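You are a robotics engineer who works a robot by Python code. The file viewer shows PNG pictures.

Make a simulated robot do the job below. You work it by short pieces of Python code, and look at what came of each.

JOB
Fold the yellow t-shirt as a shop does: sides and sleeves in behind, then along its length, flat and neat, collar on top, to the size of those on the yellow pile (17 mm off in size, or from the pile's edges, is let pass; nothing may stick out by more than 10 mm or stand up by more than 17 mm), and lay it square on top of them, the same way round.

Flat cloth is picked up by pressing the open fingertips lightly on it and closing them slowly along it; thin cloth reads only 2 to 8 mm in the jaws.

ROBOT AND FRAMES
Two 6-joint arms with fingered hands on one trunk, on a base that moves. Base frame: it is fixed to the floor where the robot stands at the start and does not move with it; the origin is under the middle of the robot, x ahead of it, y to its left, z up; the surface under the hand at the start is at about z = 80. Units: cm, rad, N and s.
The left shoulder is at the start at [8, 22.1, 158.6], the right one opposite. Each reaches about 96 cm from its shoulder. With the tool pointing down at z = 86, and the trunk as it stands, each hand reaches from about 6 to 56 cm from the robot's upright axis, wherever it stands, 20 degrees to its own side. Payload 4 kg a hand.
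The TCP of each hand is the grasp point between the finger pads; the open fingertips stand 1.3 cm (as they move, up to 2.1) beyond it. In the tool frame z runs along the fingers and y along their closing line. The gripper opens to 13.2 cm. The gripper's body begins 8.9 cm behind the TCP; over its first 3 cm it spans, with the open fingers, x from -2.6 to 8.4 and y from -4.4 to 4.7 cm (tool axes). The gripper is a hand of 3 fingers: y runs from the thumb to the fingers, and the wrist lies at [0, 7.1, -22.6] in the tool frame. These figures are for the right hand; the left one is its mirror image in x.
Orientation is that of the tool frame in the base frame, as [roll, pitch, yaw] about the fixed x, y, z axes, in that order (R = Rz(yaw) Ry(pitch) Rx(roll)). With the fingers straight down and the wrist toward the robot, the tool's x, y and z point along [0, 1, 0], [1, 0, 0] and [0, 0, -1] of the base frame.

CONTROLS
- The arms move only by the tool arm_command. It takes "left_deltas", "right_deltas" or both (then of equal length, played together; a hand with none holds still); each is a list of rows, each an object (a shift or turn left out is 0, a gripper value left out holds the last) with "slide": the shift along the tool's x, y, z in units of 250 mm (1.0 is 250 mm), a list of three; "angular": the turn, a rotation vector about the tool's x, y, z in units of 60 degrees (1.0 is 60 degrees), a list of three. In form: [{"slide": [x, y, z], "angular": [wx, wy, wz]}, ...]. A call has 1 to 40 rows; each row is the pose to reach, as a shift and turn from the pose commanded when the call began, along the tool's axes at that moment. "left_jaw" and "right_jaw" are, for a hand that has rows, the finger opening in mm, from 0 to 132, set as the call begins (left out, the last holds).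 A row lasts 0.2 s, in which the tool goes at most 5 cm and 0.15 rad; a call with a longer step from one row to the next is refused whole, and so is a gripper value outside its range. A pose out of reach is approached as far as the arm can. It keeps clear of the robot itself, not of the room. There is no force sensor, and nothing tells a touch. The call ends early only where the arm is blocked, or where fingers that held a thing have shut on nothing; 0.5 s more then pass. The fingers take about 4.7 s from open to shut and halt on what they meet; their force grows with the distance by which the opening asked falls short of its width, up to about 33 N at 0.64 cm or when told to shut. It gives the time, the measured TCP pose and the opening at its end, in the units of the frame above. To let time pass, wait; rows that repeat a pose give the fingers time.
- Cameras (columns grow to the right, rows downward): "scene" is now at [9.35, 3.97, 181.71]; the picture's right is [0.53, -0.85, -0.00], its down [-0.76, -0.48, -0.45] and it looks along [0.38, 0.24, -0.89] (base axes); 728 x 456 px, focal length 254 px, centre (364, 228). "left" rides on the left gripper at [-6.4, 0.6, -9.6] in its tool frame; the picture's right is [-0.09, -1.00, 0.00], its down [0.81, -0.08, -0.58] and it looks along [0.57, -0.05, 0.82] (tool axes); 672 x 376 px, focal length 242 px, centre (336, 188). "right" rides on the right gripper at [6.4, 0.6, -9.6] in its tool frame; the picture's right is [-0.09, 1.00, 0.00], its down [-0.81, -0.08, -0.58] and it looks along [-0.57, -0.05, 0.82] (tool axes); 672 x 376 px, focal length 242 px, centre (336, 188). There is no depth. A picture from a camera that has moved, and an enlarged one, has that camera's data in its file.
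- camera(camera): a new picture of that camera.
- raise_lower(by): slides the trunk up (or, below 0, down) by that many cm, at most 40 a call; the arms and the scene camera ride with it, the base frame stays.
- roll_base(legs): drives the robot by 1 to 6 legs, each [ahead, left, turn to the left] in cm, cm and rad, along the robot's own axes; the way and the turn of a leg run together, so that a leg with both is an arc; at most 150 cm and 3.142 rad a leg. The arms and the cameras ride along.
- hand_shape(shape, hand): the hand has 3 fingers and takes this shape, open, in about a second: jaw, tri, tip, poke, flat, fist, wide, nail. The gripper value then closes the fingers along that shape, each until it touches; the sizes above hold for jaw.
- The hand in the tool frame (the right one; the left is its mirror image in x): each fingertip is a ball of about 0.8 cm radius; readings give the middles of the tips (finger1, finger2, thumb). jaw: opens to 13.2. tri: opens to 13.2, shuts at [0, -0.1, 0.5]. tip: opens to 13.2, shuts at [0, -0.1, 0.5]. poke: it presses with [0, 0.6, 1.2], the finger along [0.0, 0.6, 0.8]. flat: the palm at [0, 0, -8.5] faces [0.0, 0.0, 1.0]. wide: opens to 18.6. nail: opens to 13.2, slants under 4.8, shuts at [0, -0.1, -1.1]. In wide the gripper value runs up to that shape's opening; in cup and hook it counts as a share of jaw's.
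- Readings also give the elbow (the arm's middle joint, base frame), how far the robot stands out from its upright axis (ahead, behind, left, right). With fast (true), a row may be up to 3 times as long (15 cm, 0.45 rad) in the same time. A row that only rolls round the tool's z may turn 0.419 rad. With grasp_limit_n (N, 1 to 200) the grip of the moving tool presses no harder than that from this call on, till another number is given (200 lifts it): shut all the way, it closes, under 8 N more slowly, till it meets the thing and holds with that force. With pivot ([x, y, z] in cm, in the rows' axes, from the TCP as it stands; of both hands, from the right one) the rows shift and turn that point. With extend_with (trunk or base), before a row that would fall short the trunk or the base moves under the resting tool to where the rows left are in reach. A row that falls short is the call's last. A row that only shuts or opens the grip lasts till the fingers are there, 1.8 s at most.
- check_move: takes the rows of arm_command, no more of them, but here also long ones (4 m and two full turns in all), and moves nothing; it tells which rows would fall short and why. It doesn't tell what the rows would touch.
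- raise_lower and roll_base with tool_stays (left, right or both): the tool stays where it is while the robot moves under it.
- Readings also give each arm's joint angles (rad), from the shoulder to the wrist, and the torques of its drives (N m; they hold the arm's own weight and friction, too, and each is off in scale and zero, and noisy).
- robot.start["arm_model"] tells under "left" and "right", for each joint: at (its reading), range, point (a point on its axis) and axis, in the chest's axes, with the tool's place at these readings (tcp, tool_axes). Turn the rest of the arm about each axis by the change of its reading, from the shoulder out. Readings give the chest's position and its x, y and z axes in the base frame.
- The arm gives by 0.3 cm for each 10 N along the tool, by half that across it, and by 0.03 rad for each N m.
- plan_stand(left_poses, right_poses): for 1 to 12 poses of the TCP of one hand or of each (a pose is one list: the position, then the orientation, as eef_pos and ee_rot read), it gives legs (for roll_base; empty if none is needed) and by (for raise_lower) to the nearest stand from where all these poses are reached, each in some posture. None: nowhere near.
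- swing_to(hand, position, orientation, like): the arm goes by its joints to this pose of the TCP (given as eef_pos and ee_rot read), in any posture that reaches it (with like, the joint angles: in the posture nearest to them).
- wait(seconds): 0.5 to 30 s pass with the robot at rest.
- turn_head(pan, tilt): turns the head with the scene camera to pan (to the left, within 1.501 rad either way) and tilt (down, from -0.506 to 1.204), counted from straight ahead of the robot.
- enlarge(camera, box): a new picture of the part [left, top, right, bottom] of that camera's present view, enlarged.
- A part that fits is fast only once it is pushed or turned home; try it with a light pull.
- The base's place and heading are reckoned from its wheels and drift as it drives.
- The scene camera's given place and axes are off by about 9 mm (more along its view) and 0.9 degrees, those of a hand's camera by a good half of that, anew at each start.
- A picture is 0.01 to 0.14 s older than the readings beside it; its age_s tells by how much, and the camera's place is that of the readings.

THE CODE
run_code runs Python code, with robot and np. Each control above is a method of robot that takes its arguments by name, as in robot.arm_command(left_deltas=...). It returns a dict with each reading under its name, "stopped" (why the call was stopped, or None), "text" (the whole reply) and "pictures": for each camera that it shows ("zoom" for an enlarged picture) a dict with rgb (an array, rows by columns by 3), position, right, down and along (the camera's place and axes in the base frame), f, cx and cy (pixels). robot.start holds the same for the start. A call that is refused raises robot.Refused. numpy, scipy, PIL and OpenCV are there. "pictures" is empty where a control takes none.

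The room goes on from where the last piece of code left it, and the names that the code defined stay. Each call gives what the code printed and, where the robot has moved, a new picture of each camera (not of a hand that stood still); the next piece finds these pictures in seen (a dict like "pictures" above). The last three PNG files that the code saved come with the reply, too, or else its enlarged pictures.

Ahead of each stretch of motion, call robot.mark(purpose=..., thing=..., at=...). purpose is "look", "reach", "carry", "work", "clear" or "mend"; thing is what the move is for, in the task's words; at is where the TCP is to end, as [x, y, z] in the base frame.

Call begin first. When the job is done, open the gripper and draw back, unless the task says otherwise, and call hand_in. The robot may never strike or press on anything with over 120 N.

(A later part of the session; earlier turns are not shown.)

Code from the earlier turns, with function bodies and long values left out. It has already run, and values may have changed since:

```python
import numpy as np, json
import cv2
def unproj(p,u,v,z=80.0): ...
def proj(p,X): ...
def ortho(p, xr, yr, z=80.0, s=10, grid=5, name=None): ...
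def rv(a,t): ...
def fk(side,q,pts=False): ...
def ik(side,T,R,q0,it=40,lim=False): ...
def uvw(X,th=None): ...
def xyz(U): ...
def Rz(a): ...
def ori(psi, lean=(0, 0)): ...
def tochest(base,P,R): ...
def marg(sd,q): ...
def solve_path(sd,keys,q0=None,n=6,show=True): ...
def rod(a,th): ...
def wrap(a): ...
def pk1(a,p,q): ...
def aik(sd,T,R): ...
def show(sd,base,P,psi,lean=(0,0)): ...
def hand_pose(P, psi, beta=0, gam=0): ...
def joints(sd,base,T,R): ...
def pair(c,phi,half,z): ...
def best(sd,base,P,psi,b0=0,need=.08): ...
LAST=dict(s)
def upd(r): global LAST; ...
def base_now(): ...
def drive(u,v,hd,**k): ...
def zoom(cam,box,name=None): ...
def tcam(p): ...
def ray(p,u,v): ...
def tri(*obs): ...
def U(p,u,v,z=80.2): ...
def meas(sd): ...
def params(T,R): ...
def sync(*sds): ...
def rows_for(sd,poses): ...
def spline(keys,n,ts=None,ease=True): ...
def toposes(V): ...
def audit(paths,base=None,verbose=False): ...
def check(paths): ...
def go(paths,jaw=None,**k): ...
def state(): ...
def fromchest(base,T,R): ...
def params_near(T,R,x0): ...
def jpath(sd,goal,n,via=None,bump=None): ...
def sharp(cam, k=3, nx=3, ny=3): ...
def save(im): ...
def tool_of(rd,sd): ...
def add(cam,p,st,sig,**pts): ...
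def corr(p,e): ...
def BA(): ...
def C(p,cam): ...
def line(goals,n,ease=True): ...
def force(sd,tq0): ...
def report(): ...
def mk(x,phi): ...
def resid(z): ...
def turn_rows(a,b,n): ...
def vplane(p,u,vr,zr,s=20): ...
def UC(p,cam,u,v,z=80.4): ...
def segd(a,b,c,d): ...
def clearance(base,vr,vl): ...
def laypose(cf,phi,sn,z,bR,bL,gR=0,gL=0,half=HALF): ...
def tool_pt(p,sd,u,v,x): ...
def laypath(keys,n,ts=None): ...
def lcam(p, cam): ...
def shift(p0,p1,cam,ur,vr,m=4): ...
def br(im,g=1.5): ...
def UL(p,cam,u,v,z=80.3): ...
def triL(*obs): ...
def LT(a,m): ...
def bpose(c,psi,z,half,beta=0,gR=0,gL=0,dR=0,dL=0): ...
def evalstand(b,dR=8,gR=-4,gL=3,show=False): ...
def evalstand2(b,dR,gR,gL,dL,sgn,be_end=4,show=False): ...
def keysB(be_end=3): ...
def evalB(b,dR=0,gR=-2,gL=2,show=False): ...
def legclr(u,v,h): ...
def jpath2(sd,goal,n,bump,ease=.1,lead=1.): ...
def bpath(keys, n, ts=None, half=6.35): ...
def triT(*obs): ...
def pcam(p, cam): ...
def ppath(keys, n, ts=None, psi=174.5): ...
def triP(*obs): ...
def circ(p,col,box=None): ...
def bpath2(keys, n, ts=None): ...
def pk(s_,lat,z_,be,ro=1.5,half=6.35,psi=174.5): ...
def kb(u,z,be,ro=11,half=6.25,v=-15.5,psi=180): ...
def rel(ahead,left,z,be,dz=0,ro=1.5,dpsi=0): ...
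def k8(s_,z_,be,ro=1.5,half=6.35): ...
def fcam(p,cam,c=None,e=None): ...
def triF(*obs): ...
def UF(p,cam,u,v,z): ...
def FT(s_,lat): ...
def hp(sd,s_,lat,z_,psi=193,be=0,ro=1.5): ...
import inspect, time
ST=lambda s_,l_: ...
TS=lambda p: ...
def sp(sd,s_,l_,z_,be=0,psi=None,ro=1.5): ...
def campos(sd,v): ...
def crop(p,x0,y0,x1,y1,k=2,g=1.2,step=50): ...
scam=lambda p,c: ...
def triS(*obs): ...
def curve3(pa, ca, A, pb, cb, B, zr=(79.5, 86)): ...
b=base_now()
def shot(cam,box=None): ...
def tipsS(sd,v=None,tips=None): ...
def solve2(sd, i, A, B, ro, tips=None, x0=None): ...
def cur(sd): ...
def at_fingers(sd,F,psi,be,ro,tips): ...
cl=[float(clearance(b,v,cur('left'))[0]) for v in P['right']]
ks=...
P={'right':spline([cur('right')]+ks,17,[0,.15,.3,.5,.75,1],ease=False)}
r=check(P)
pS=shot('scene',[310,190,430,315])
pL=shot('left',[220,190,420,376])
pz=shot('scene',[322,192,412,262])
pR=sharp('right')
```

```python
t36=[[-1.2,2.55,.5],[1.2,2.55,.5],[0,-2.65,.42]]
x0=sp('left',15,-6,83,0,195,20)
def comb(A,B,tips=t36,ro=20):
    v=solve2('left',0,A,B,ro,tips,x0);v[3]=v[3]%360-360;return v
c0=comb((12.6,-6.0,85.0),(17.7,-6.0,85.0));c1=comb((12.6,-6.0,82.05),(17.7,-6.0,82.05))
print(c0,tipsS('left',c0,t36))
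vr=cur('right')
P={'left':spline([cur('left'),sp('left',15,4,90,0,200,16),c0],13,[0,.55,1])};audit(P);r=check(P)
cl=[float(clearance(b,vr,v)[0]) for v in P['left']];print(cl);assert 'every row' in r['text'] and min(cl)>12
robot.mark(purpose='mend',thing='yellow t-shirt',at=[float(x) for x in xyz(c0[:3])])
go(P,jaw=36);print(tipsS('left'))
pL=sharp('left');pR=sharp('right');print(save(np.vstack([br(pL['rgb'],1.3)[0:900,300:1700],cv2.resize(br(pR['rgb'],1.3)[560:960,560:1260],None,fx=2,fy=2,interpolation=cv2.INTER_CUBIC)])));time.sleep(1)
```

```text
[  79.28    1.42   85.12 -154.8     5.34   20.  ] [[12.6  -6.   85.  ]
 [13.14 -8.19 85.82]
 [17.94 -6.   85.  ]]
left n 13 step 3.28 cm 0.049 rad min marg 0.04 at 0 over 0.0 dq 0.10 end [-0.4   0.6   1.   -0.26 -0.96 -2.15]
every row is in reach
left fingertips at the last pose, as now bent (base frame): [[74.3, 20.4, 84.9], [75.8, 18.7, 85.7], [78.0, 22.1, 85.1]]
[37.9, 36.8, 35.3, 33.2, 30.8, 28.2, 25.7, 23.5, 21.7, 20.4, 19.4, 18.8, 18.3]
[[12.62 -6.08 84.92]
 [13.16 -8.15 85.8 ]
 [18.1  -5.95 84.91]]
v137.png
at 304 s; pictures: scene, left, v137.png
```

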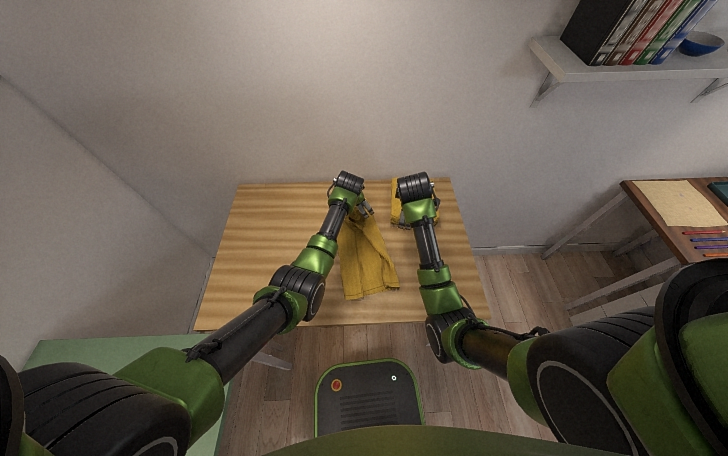

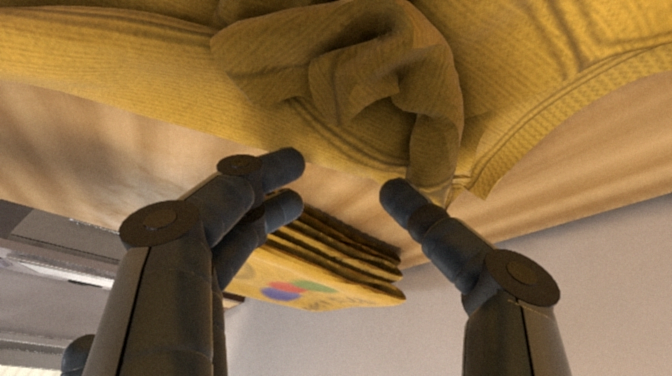

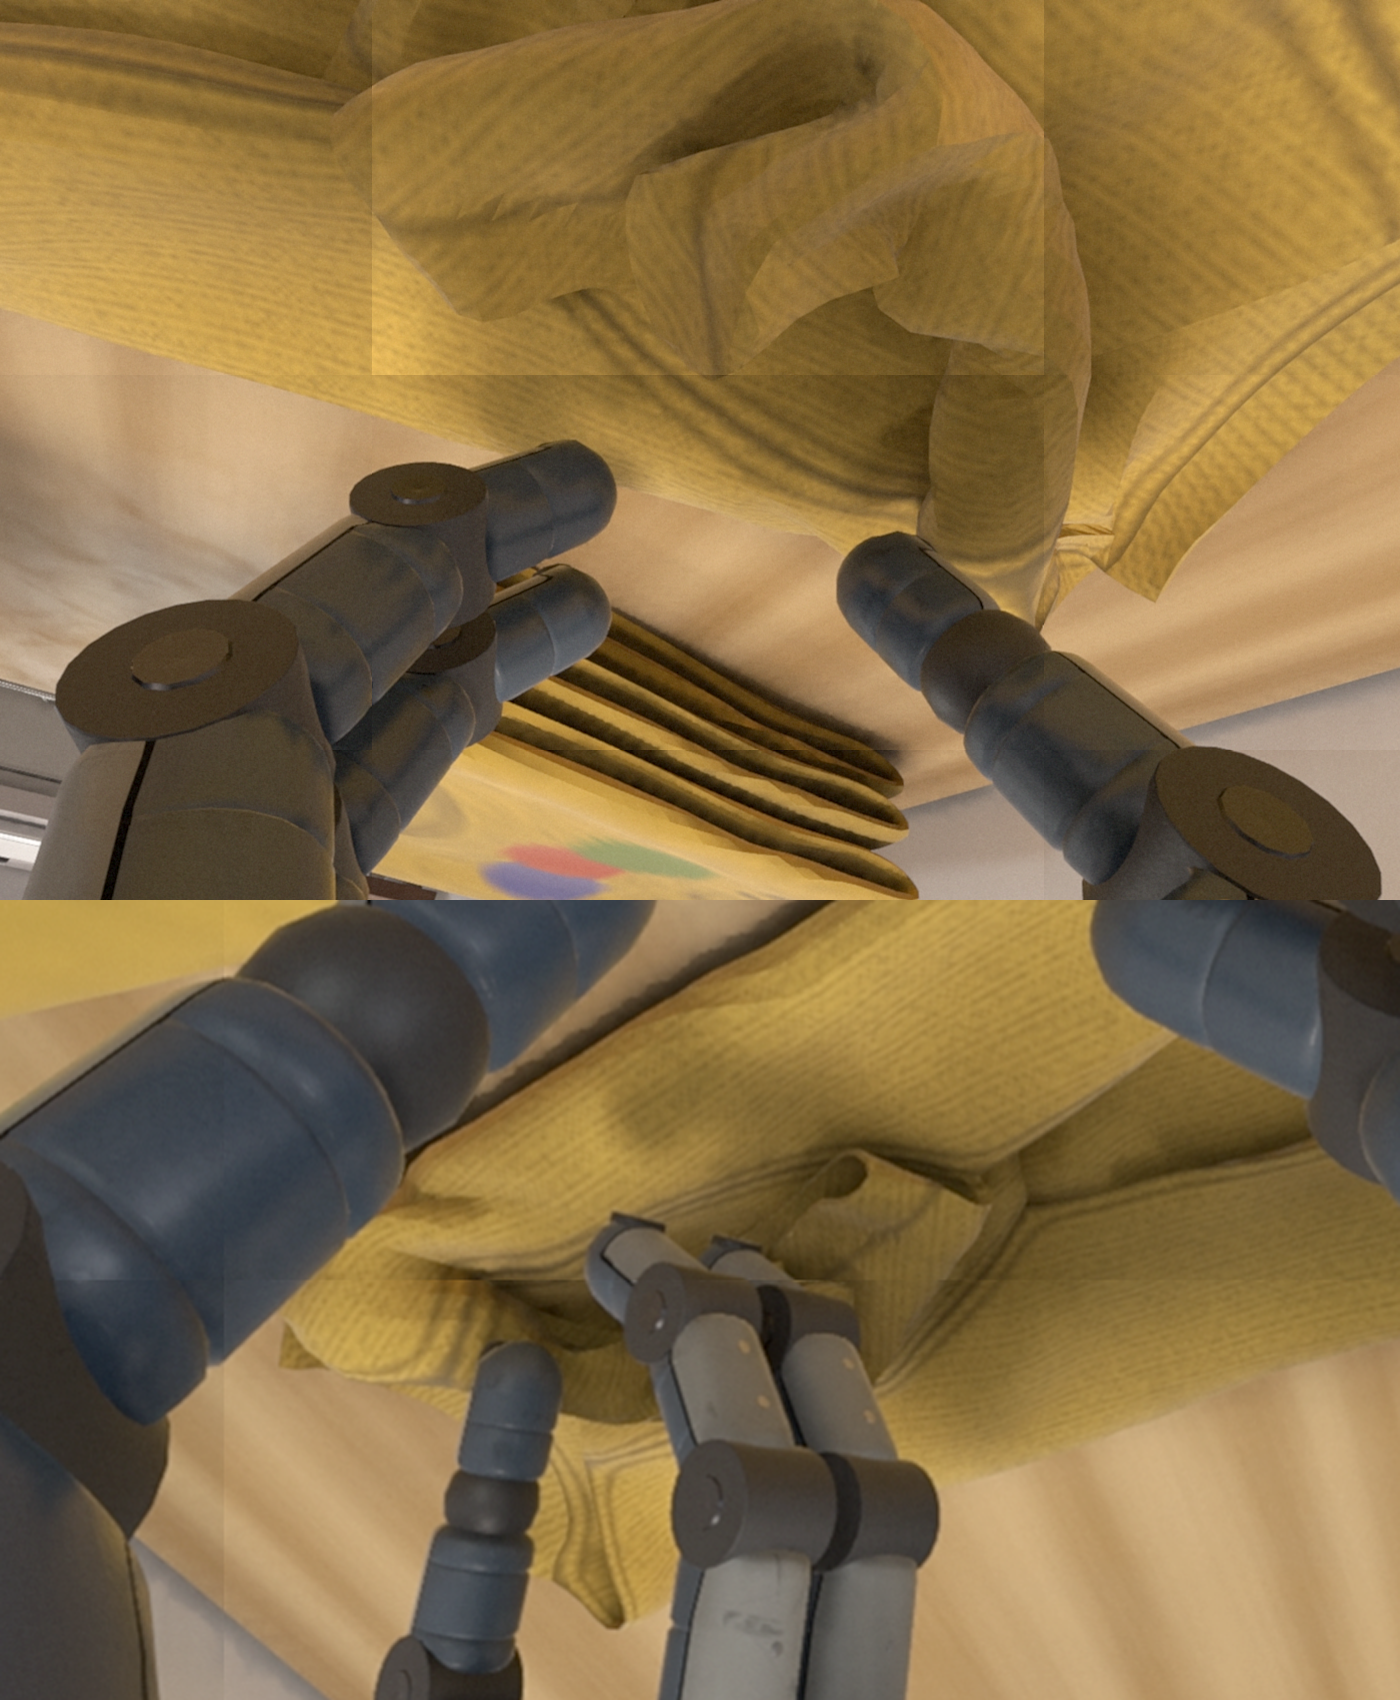

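```python
tp=LAST['left_fingertips']
c1=comb((12.7,-6.0,82.15),(17.7,-6.0,82.1),tp);c1b=comb((12.8,-5.0,82.05),(17.8,-5.0,82.0),tp);c2=comb((13.2,-1,82.15),(18.2,-1.0,82.1),tp);c3=comb((13.5,2.6,82.4),(18.5,2.6,82.4),tp,16)
P={'left':spline([cur('left'),c1,c1b,c2,c3],16,[0,.22,.33,.66,1])};audit(P);r=check(P);assert 'every row' in r['text']
robot.mark(purpose='mend',thing='yellow t-shirt',at=[float(x) for x in xyz(c3[:3])])
go(P);print(tipsS('left'))
pL=sharp('left');pR=shot('right',[200,170,400,330]);pS=shot('scene',[310,190,430,315])
print(save(np.vstack([br(pL['rgb'],1.3)[0:900,300:1700],cv2.resize(br(pR['rgb'],1.3),(1400,783),interpolation=cv2.INTER_CUBIC)])))
print(save(ortho(scam(pS,'scene'),(-20,28),(-16,16),z=81,s=20,grid=2)));time.sleep(1)
```

```text
left n 16 step 1.27 cm 0.015 rad min marg 0.68 at 15 over 0.0 dq 0.03 end [-0.28  0.52  1.07 -0.22 -0.95 -2.33]
every row is in reach
left fingertips at the last pose, as now bent (base frame): [[70.6, 28.1, 82.4], [72.1, 26.4, 83.0], [75.5, 30.6, 82.4]]
[[13.54  2.64 82.35]
 [14.03  0.5  83.08]
 [19.02  2.64 82.36]]
v138.png
v139.png
at 307 s; pictures: scene, left, v138.png, v139.png
```

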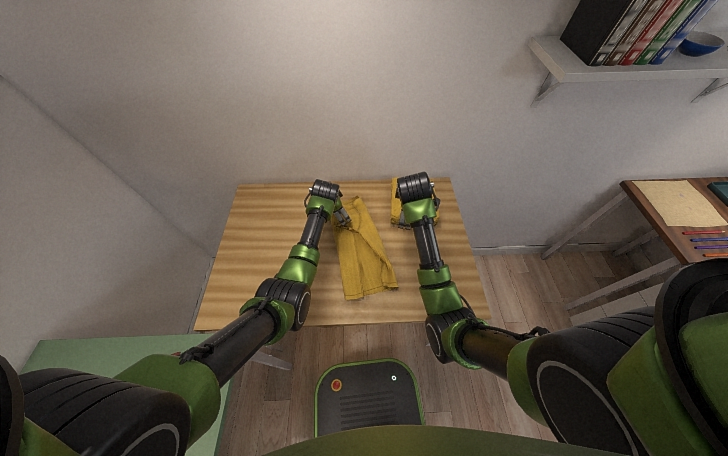

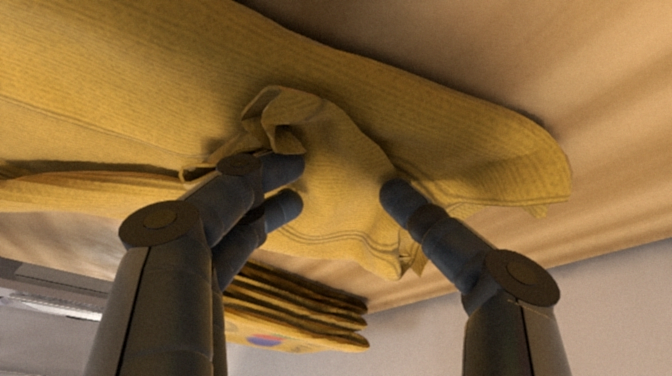

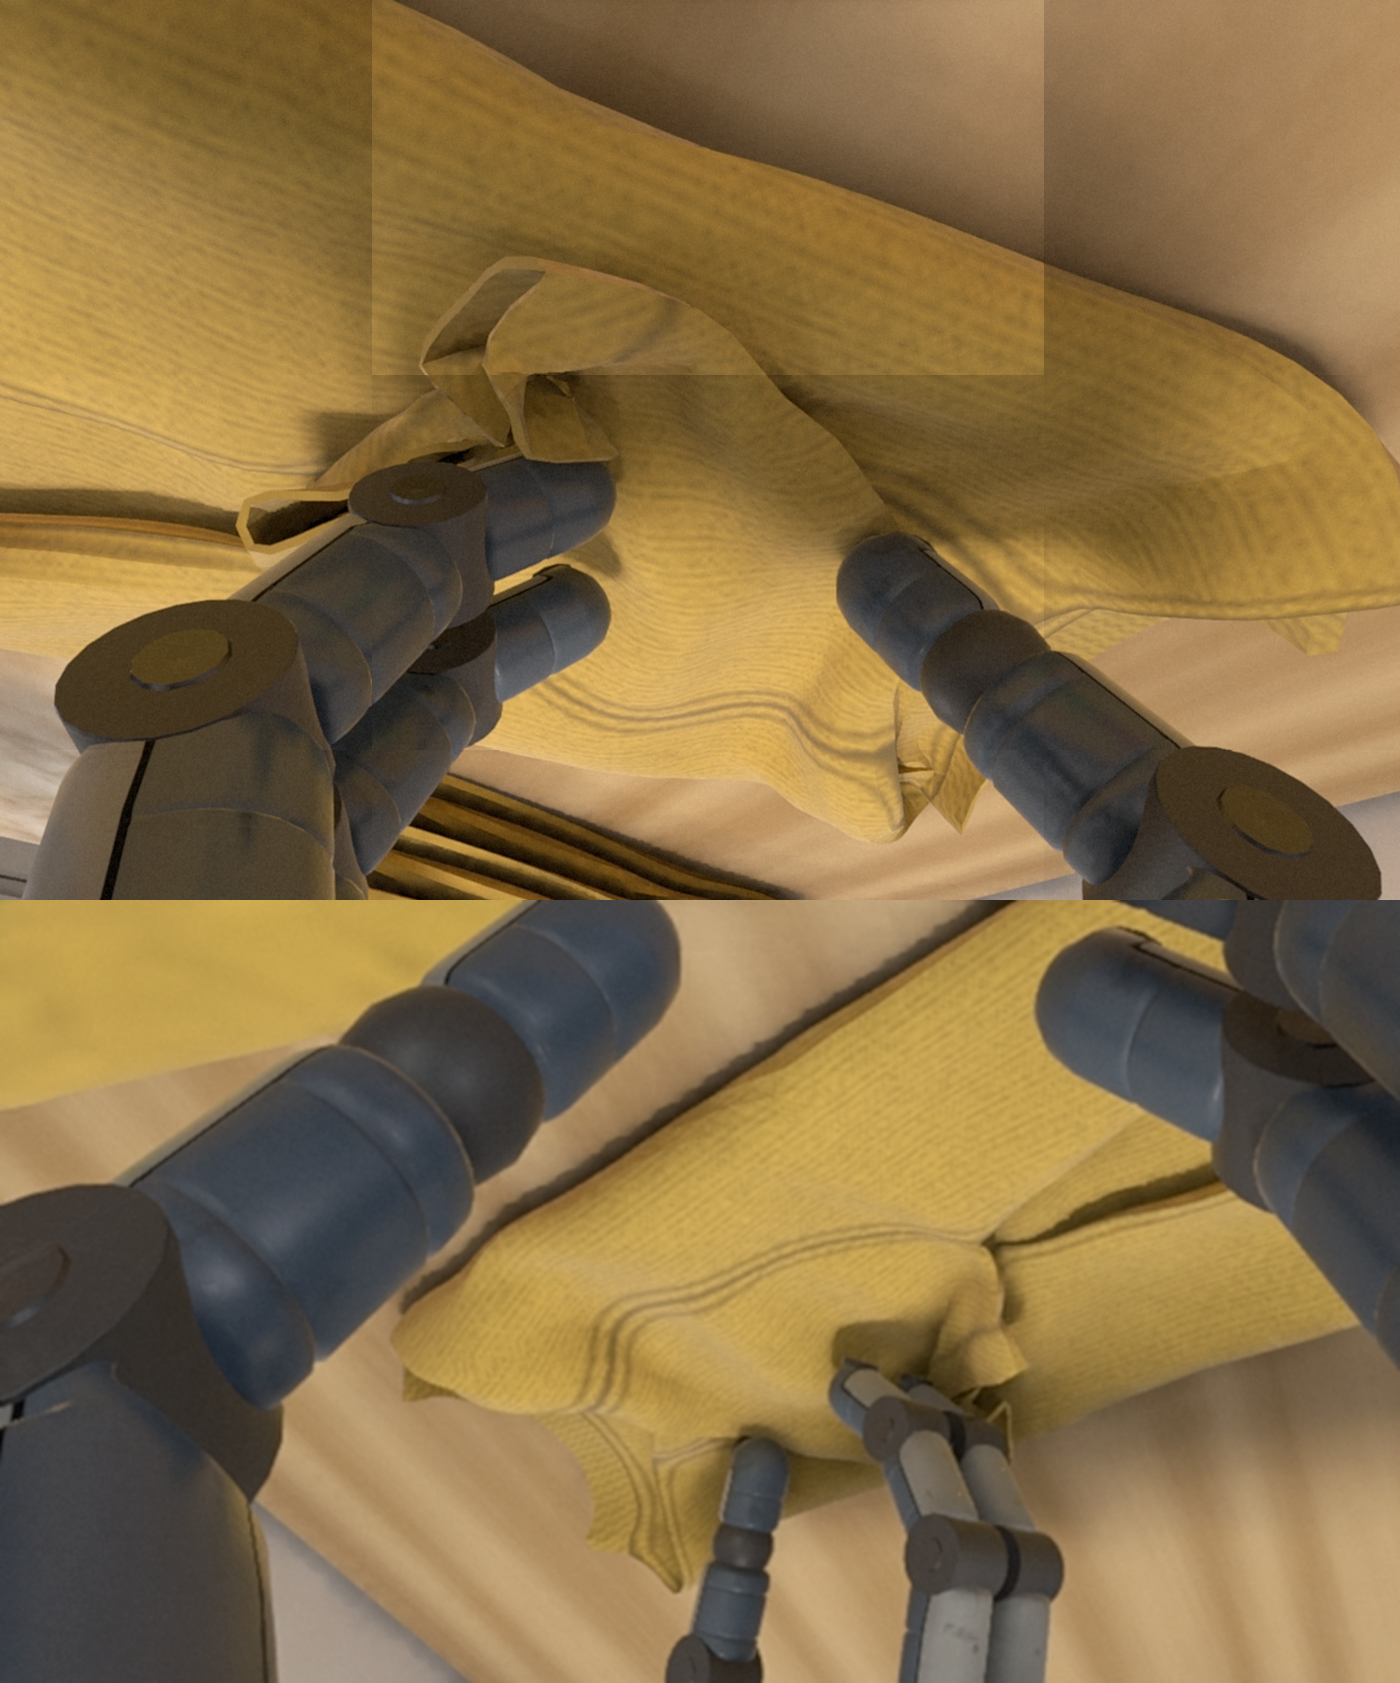

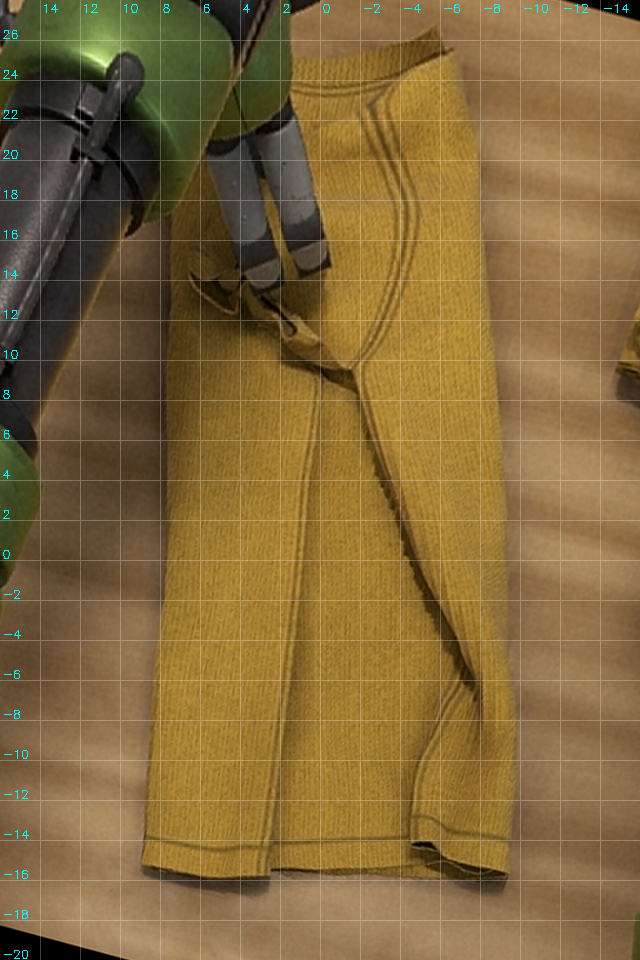

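```python
t62=[[-1.2,3.85,.5],[1.2,3.85,.5],[0,-3.95,.42]]
p1=comb((13.4,3.7,82.4),(21,4.4,82.6),t62,16);p2=comb((13.3,4.2,82.15),(21,4.7,81.2),t62,16)
tR=[[1.2,4.7,.5],[-1.2,4.7,.5],[0,-4.8,.42]]
xr=sp('right',15,-5,83,0,185,18)
def combR(A,B,tips=tR,ro=18):
    v=solve2('right',0,A,B,-ro,tips,xr);v[3]=v[3]%360-360;return v
r0=combR((10.8,-4.9,84.6),(20.3,-3.3,84.6));r1=combR((10.8,-4.9,81.5),(20.3,-3.3,81.5));r2=combR((10.8,-7.7,81.45),(20.2,-9.2,81.45))
for v in (r0,r1,r2): print(v,tipsS('right',v,tR).round(1).tolist(),clearance(b,v,p2))
P={'left':spline([cur('left'),p1,p2,p2],14,[0,.45,.8,1]),'right':spline([cur('right'),sp('right',11,-9,90,0,178,10),r0],14,[0,.55,1])};audit(P);r=check(P)
print([float(clearance(b,x,y)[0]) for x,y in zip(P['right'],P['left'])])
```

```text
[  78.67    4.43   84.7  -163.78    2.69  -18.  ] [[10.8, -4.9, 84.6], [10.7, -2.6, 85.3], [20.2, -3.3, 84.6]] (np.float64(14.8), [-0.14, 0.0, 0.62, 0.0])
[  78.67    4.43   81.6  -163.78    2.69  -18.  ] [[10.8, -4.9, 81.5], [10.7, -2.6, 82.2], [20.2, -3.3, 81.5]] (np.float64(14.6), [-0.1, 0.0, 0.62, 0.0])
[  79.87    0.23   81.55 -182.41    2.69  -18.  ] [[10.8, -7.7, 81.5], [11.5, -5.5, 82.2], [20.3, -9.2, 81.5]] (np.float64(19.1), [0.2, 0.0, 0.62, 0.0])
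left n 14 step 0.37 cm 0.062 rad min marg 0.62 at 9 over 0.0 dq 0.07 end [-0.23  0.59  0.94 -0.13 -0.97 -2.38]
right n 14 step 2.34 cm 0.074 rad min marg -0.14 at 13 over 0.0 dq 0.09 end [-0.18  0.57  1.04  0.31 -0.96 -3.14]
right hand would fall short: row 12, 13, 14 (row 12: joint 6 at its end (1 is at the shoulder); short by 0.6 cm and 0.035 rad; another posture of the arm reaches the last pose; with extend_with the robot looks for a place from which the rows are in reach)
left fingertips at the last pose, as now bent (base frame): [[70.7, 30.2, 81.9], [72.2, 28.5, 82.6], [75.5, 32.7, 81.4]]
right fingertips at the last pose, as now bent (base frame): [[73.6, 21.3, 84.5], [72.5, 23.3, 85.2], [77.5, 24.9, 84.7]]
[24.8, 24.2, 23.5, 22.6, 21.6, 20.5, 19.3, 18.6, 17.9, 17.1, 16.2, 15.6, 15.2, 14.8]
at 307 s; pictures: scene
```

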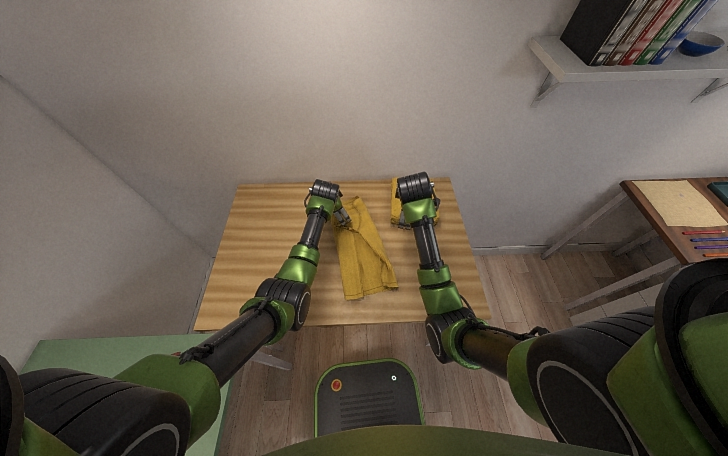

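```python
r0=combR((11,-3.2,84.6),(20.4,-3.3,84.6));r1=combR((11,-3.2,81.55),(20.4,-3.3,81.5));r2=combR((11.3,-6.1,81.5),(20.2,-9.2,81.45))
TQ0={sd:np.array(LAST[sd+'_joint torques']) for sd in ('left','right')}
P={'left':spline([cur('left'),p1,p2,p2],14,[0,.45,.8,1]),'right':spline([cur('right'),sp('right',11,-9,90,0,176,10),r0],14,[0,.55,1])};audit(P);r=check(P)
cl=[float(clearance(b,x,y)[0]) for x,y in zip(P['right'],P['left'])];print(cl);assert 'every row' in r['text'] and min(cl)>12
robot.mark(purpose='mend',thing='yellow t-shirt',at=[float(x) for x in xyz(r0[:3])])
go(P,jaw={'left':62,'right':78});report();print(tipsS('left'),tipsS('right'))
pL=shot('left');pR=shot('right')
print(save(np.vstack([cv2.resize(br(q['rgb'],1.3),None,fx=2,fy=2,interpolation=cv2.INTER_CUBIC) for q in (pL,pR)])));time.sleep(1)
```

```text
left n 14 step 0.37 cm 0.062 rad min marg 0.62 at 9 over 0.0 dq 0.07 end [-0.23  0.59  0.94 -0.13 -0.97 -2.38]
right n 14 step 2.42 cm 0.055 rad min marg 0.12 at 13 over 0.0 dq 0.08 end [-0.22  0.54  1.09  0.15 -0.93 -2.88]
every row is in reach
left fingertips at the last pose, as now bent (base frame): [[70.7, 30.2, 81.9], [72.2, 28.5, 82.6], [75.5, 32.7, 81.4]]
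right fingertips at the last pose, as now bent (base frame): [[73.1, 22.6, 84.5], [72.4, 24.8, 85.2], [77.7, 25.4, 84.7]]
[24.9, 24.3, 23.6, 22.7, 21.7, 20.6, 19.4, 18.5, 17.7, 16.7, 15.7, 15.0, 14.5, 14.1]
right cmd z 84.70 z 84.69 F -5.1 gap 7.72 [[1.24, 4.74, 0.5], [-1.17, 4.65, 0.52], [0.01, -4.84, 0.41]] [0.16, 24.93, -0.26, 5.27, 0.28, 0.4, 0.11]
left cmd z 81.75 z 81.79 F 2.6 gap 6.19 [[-1.21, 3.88, 0.45], [1.23, 3.84, 0.51], [0.01, -4.0, 0.31]] [0.59, 16.25, -0.31, 5.9, -0.11, 0.29, 0.44]
[[13.36  4.29 82.21]
 [13.99  2.   82.8 ]
 [21.28  4.79 81.37]] [[11.07 -3.11 84.57]
 [11.47 -0.84 85.29]
 [20.73 -3.14 84.6 ]]
v140.png
at 311 s; pictures: scene, right, left, v140.png
```

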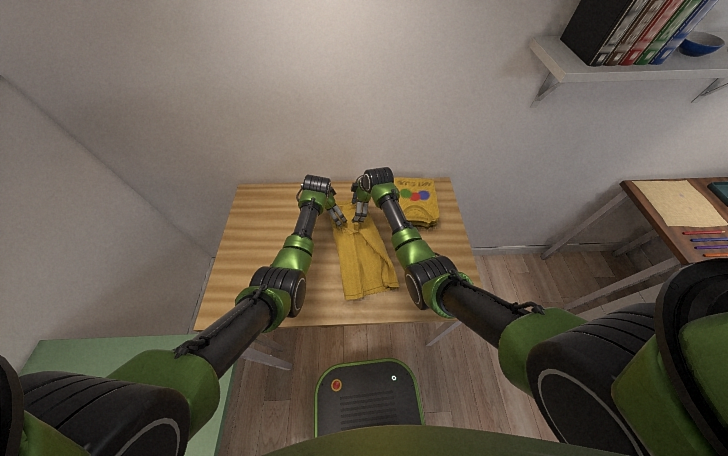

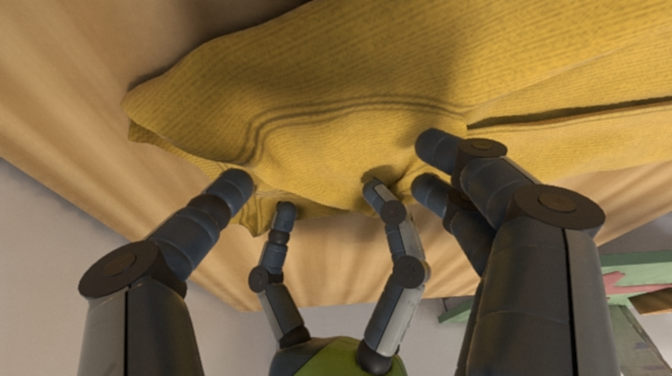

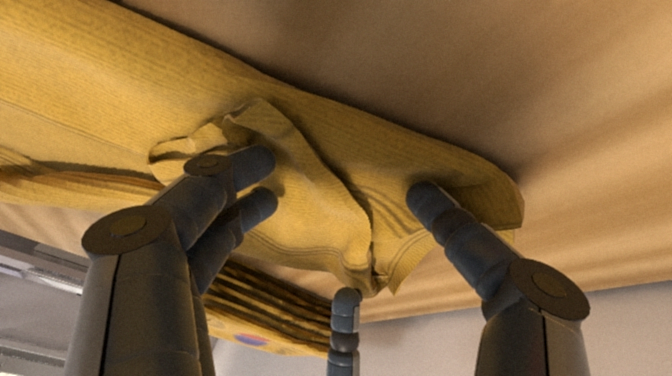

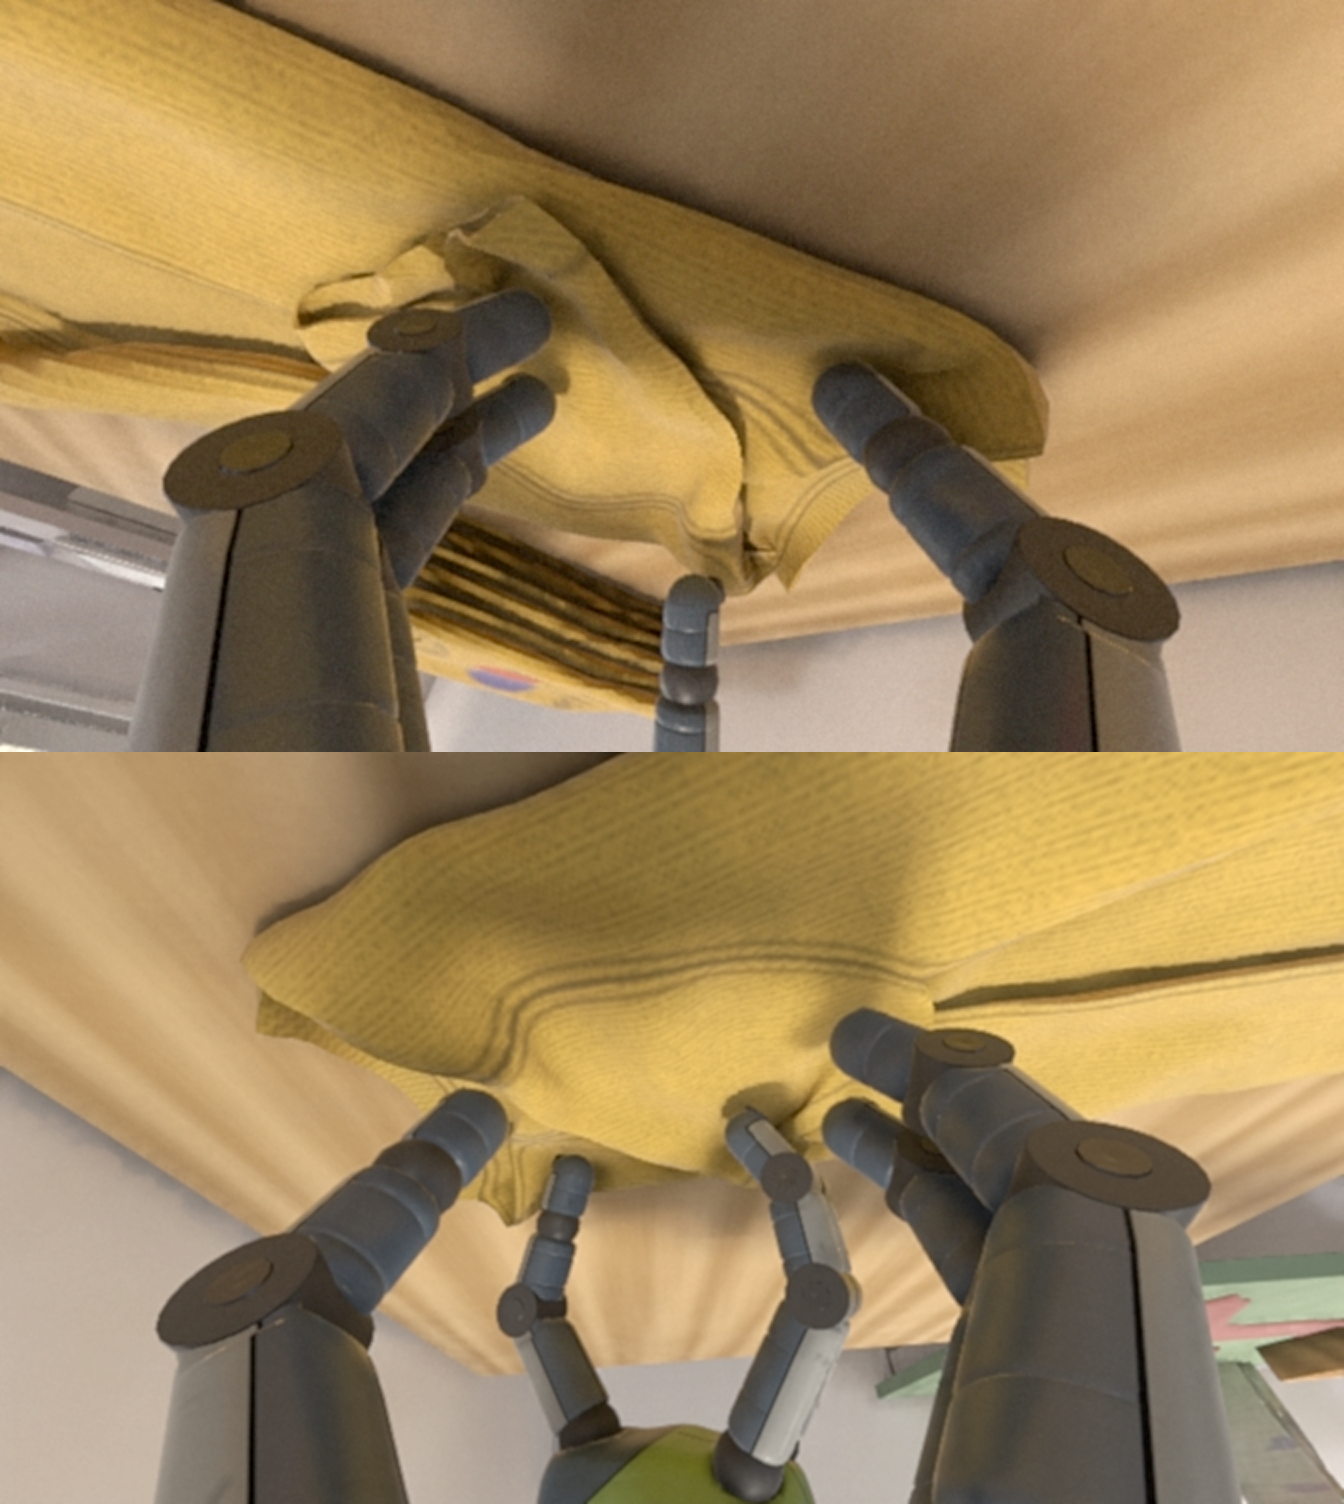

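```python
TQ0['right']=np.array(LAST['right_joint torques'])
tR=LAST['right_fingertips']
r1=combR((11,-3.3,81.6),(20.4,-3.4,81.55),tR);r2=combR((11.2,-5.6,81.55),(20.4,-8.0,81.5),tR)
P={'right':spline([cur('right'),r1,r2],15,[0,.3,1])};audit(P);r=check(P);assert 'every row' in r['text']
robot.mark(purpose='mend',thing='yellow t-shirt',at=[float(x) for x in xyz(r2[:3])])
go(P);report();print(tipsS('right'))
pL=shot('left');pR=shot('right');pS=shot('scene',[310,190,430,315])
print(save(np.vstack([cv2.resize(br(q['rgb'],1.3),None,fx=2,fy=2,interpolation=cv2.INTER_CUBIC) for q in (pL,pR)])))
print(save(np.hstack([ortho(scam(q,c),(-20,28),(-16,16),z=81,s=20,grid=2) for q,c in ((pS,'scene'),(pR,'right'),(pL,'left'))])));time.sleep(1)
```

```text
right n 15 step 0.76 cm 0.038 rad min marg 0.10 at 4 over 0.0 dq 0.05 end [-0.19  0.51  1.04 -0.02 -0.85 -2.61]
every row is in reach
right fingertips at the last pose, as now bent (base frame): [[72.4, 19.9, 81.5], [72.3, 22.1, 82.3], [81.7, 22.0, 81.5]]
right cmd z 81.63 z 81.62 F 1.8 gap 7.7 [[1.24, 4.74, 0.5], [-1.17, 4.65, 0.52], [0.01, -4.84, 0.41]] [0.45, 23.39, 0.0, 4.88, -0.08, 0.37, 0.12]
left cmd z 81.75 z 81.81 F 3.3 gap 6.16 [[-1.21, 3.88, 0.45], [1.23, 3.84, 0.51], [0.01, -4.0, 0.31]] [0.34, 16.01, -0.18, 5.53, -0.15, 0.24, 0.44]
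[[11.29 -5.43 81.54]
 [12.24 -3.34 82.27]
 [20.64 -7.84 81.48]]
v141.png
v142.png
at 314 s; pictures: scene, right, v141.png, v142.png
```

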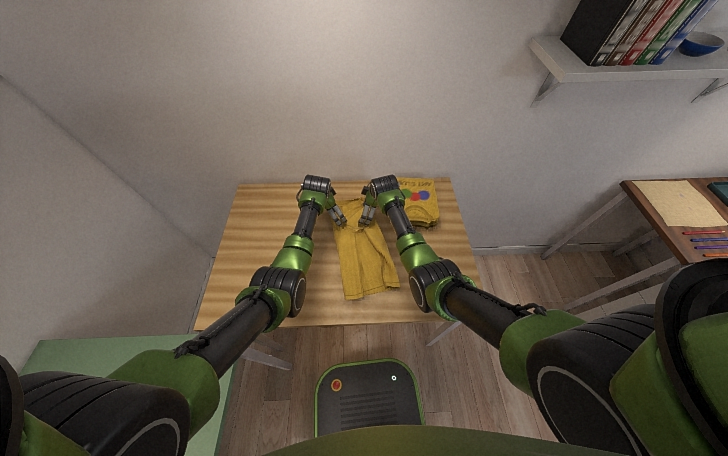

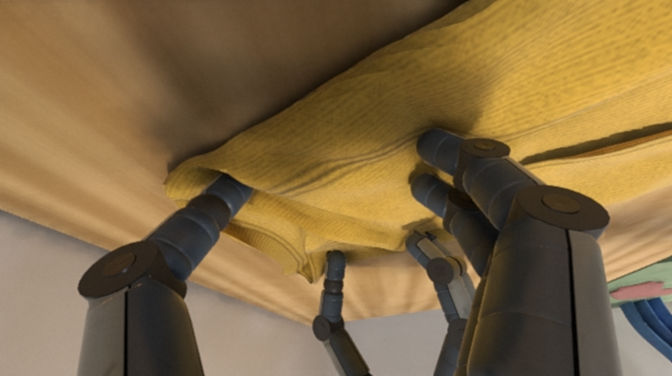

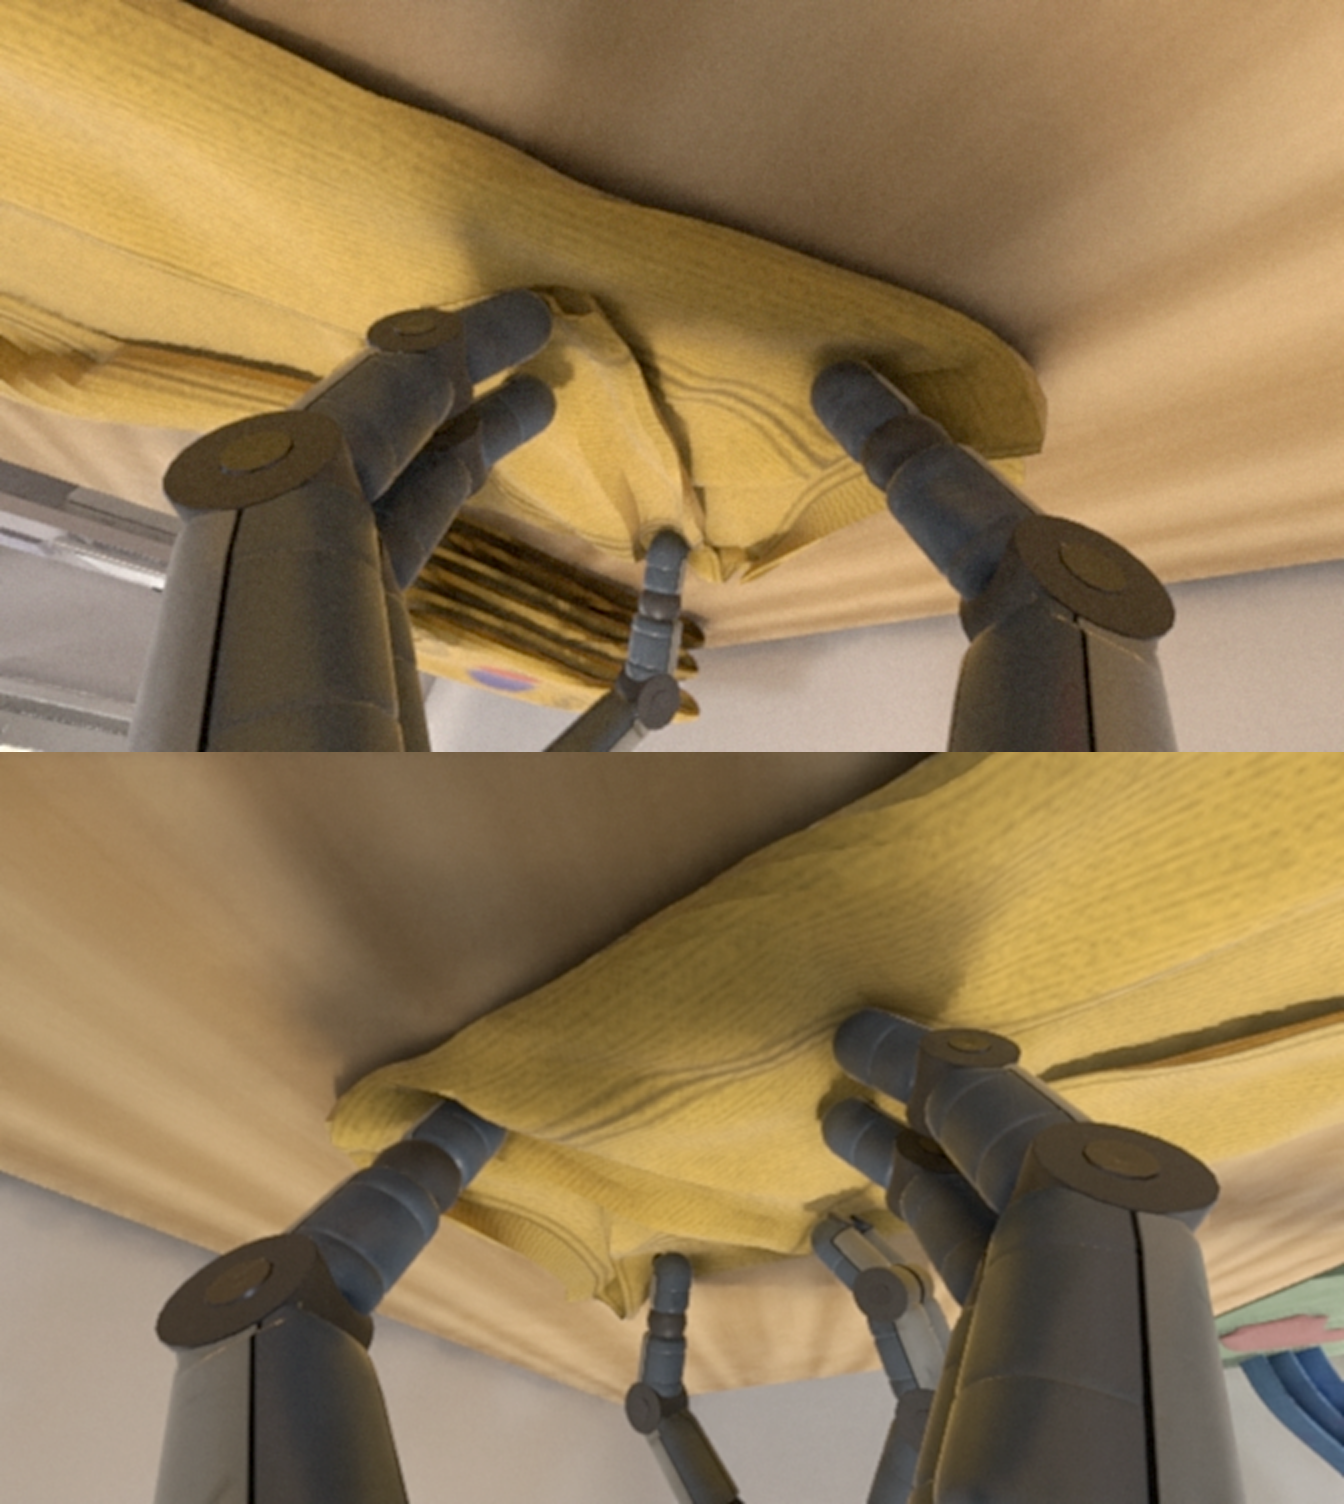

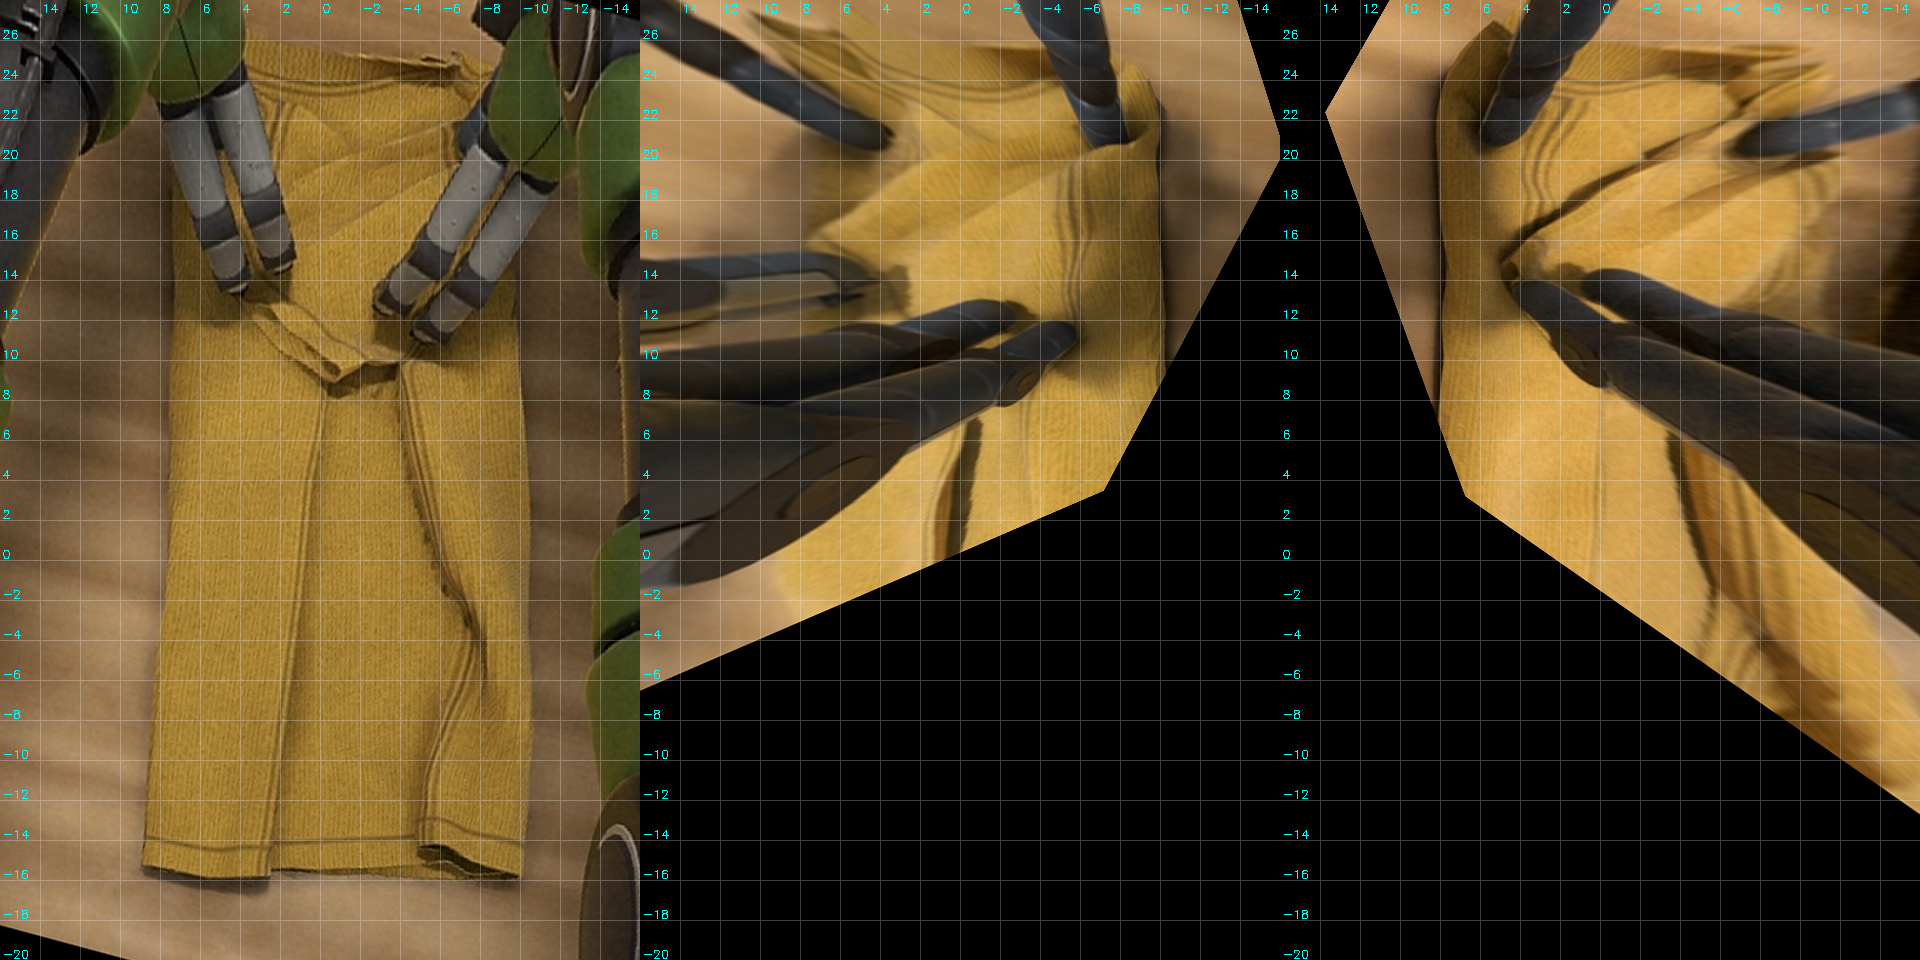

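```python
r3=combR((11.3,-5.8,81.55),(20.4,-9.0,81.5),tR);r4=r3.copy();r4[2]+=3.2
hR=sp('right',-17.6,-6.6,84.0,-28,190,0)
l1=cur('left');l2=l1.copy();l2[2]+=3.5
P={'right':spline([cur('right'),r3,r4,sp('right',2,-9,89,-10,178,8),sp('right',-13,-7.5,87.3,-24,187,1),hR],24,[0,.12,.26,.55,.83,1],ease=False),
   'left':spline([l1,l1,l2,sp('left',17,12,89,0,195,12),sp('left',17,14,90,0,195,10)],24,[0,.26,.42,.75,1],ease=False)}
audit(P);r=check(P);cl=[float(clearance(b,x,y)[0]) for x,y in zip(P['right'],P['left'])];print(cl);assert 'every row' in r['text'] and min(cl)>12
robot.mark(purpose='mend',thing='yellow t-shirt',at=[float(x) for x in xyz(hR[:3])])
go(P,jaw={'left':62,'right':78});print(tipsS('right'))
pL=sharp('left');pR=sharp('right');pS=shot('scene',[310,190,430,315])
print(save(np.vstack([br(pR['rgb'],1.3)[0:900,300:1700],br(pL['rgb'],1.3)[300:1128,100:1500]])))
print(save(ortho(scam(pS,'scene'),(-20,28),(-16,16),z=81,s=20,grid=2)));time.sleep(1)
```

```text
right n 24 step 2.79 cm 0.064 rad min marg 0.25 at 13 over 0.0 dq 0.13 end [-0.63 -0.64  2.16 -0.95 -0.61 -2.08]
left n 24 step 1.49 cm 0.048 rad min marg 0.22 at 23 over 0.0 dq 0.06 end [-0.1   0.41  1.45 -0.06 -1.16 -2.78]
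every row is in reach
left fingertips at the last pose, as now bent (base frame): [[64.5, 38.9, 89.8], [65.6, 36.8, 90.2], [71.9, 41.7, 90.1]]
right fingertips at the last pose, as now bent (base frame): [[43.9, 2.8, 81.8], [43.0, 5.0, 81.8], [51.0, 7.3, 86.3]]
[17.7, 17.9, 18.0, 18.0, 18.1, 18.2, 18.3, 18.6, 19.2, 20.2, 21.6, 23.5, 25.5, 27.1, 28.4, 29.7, 30.7, 31.4, 32.0, 32.5, 32.9, 33.3, 33.7, 34.1]
[[-21.74  -7.46  81.66]
 [-21.64  -5.1   81.83]
 [-13.39  -6.77  86.38]]
v143.png
v144.png
at 319 s; pictures: scene, right, left, v143.png, v144.png
```

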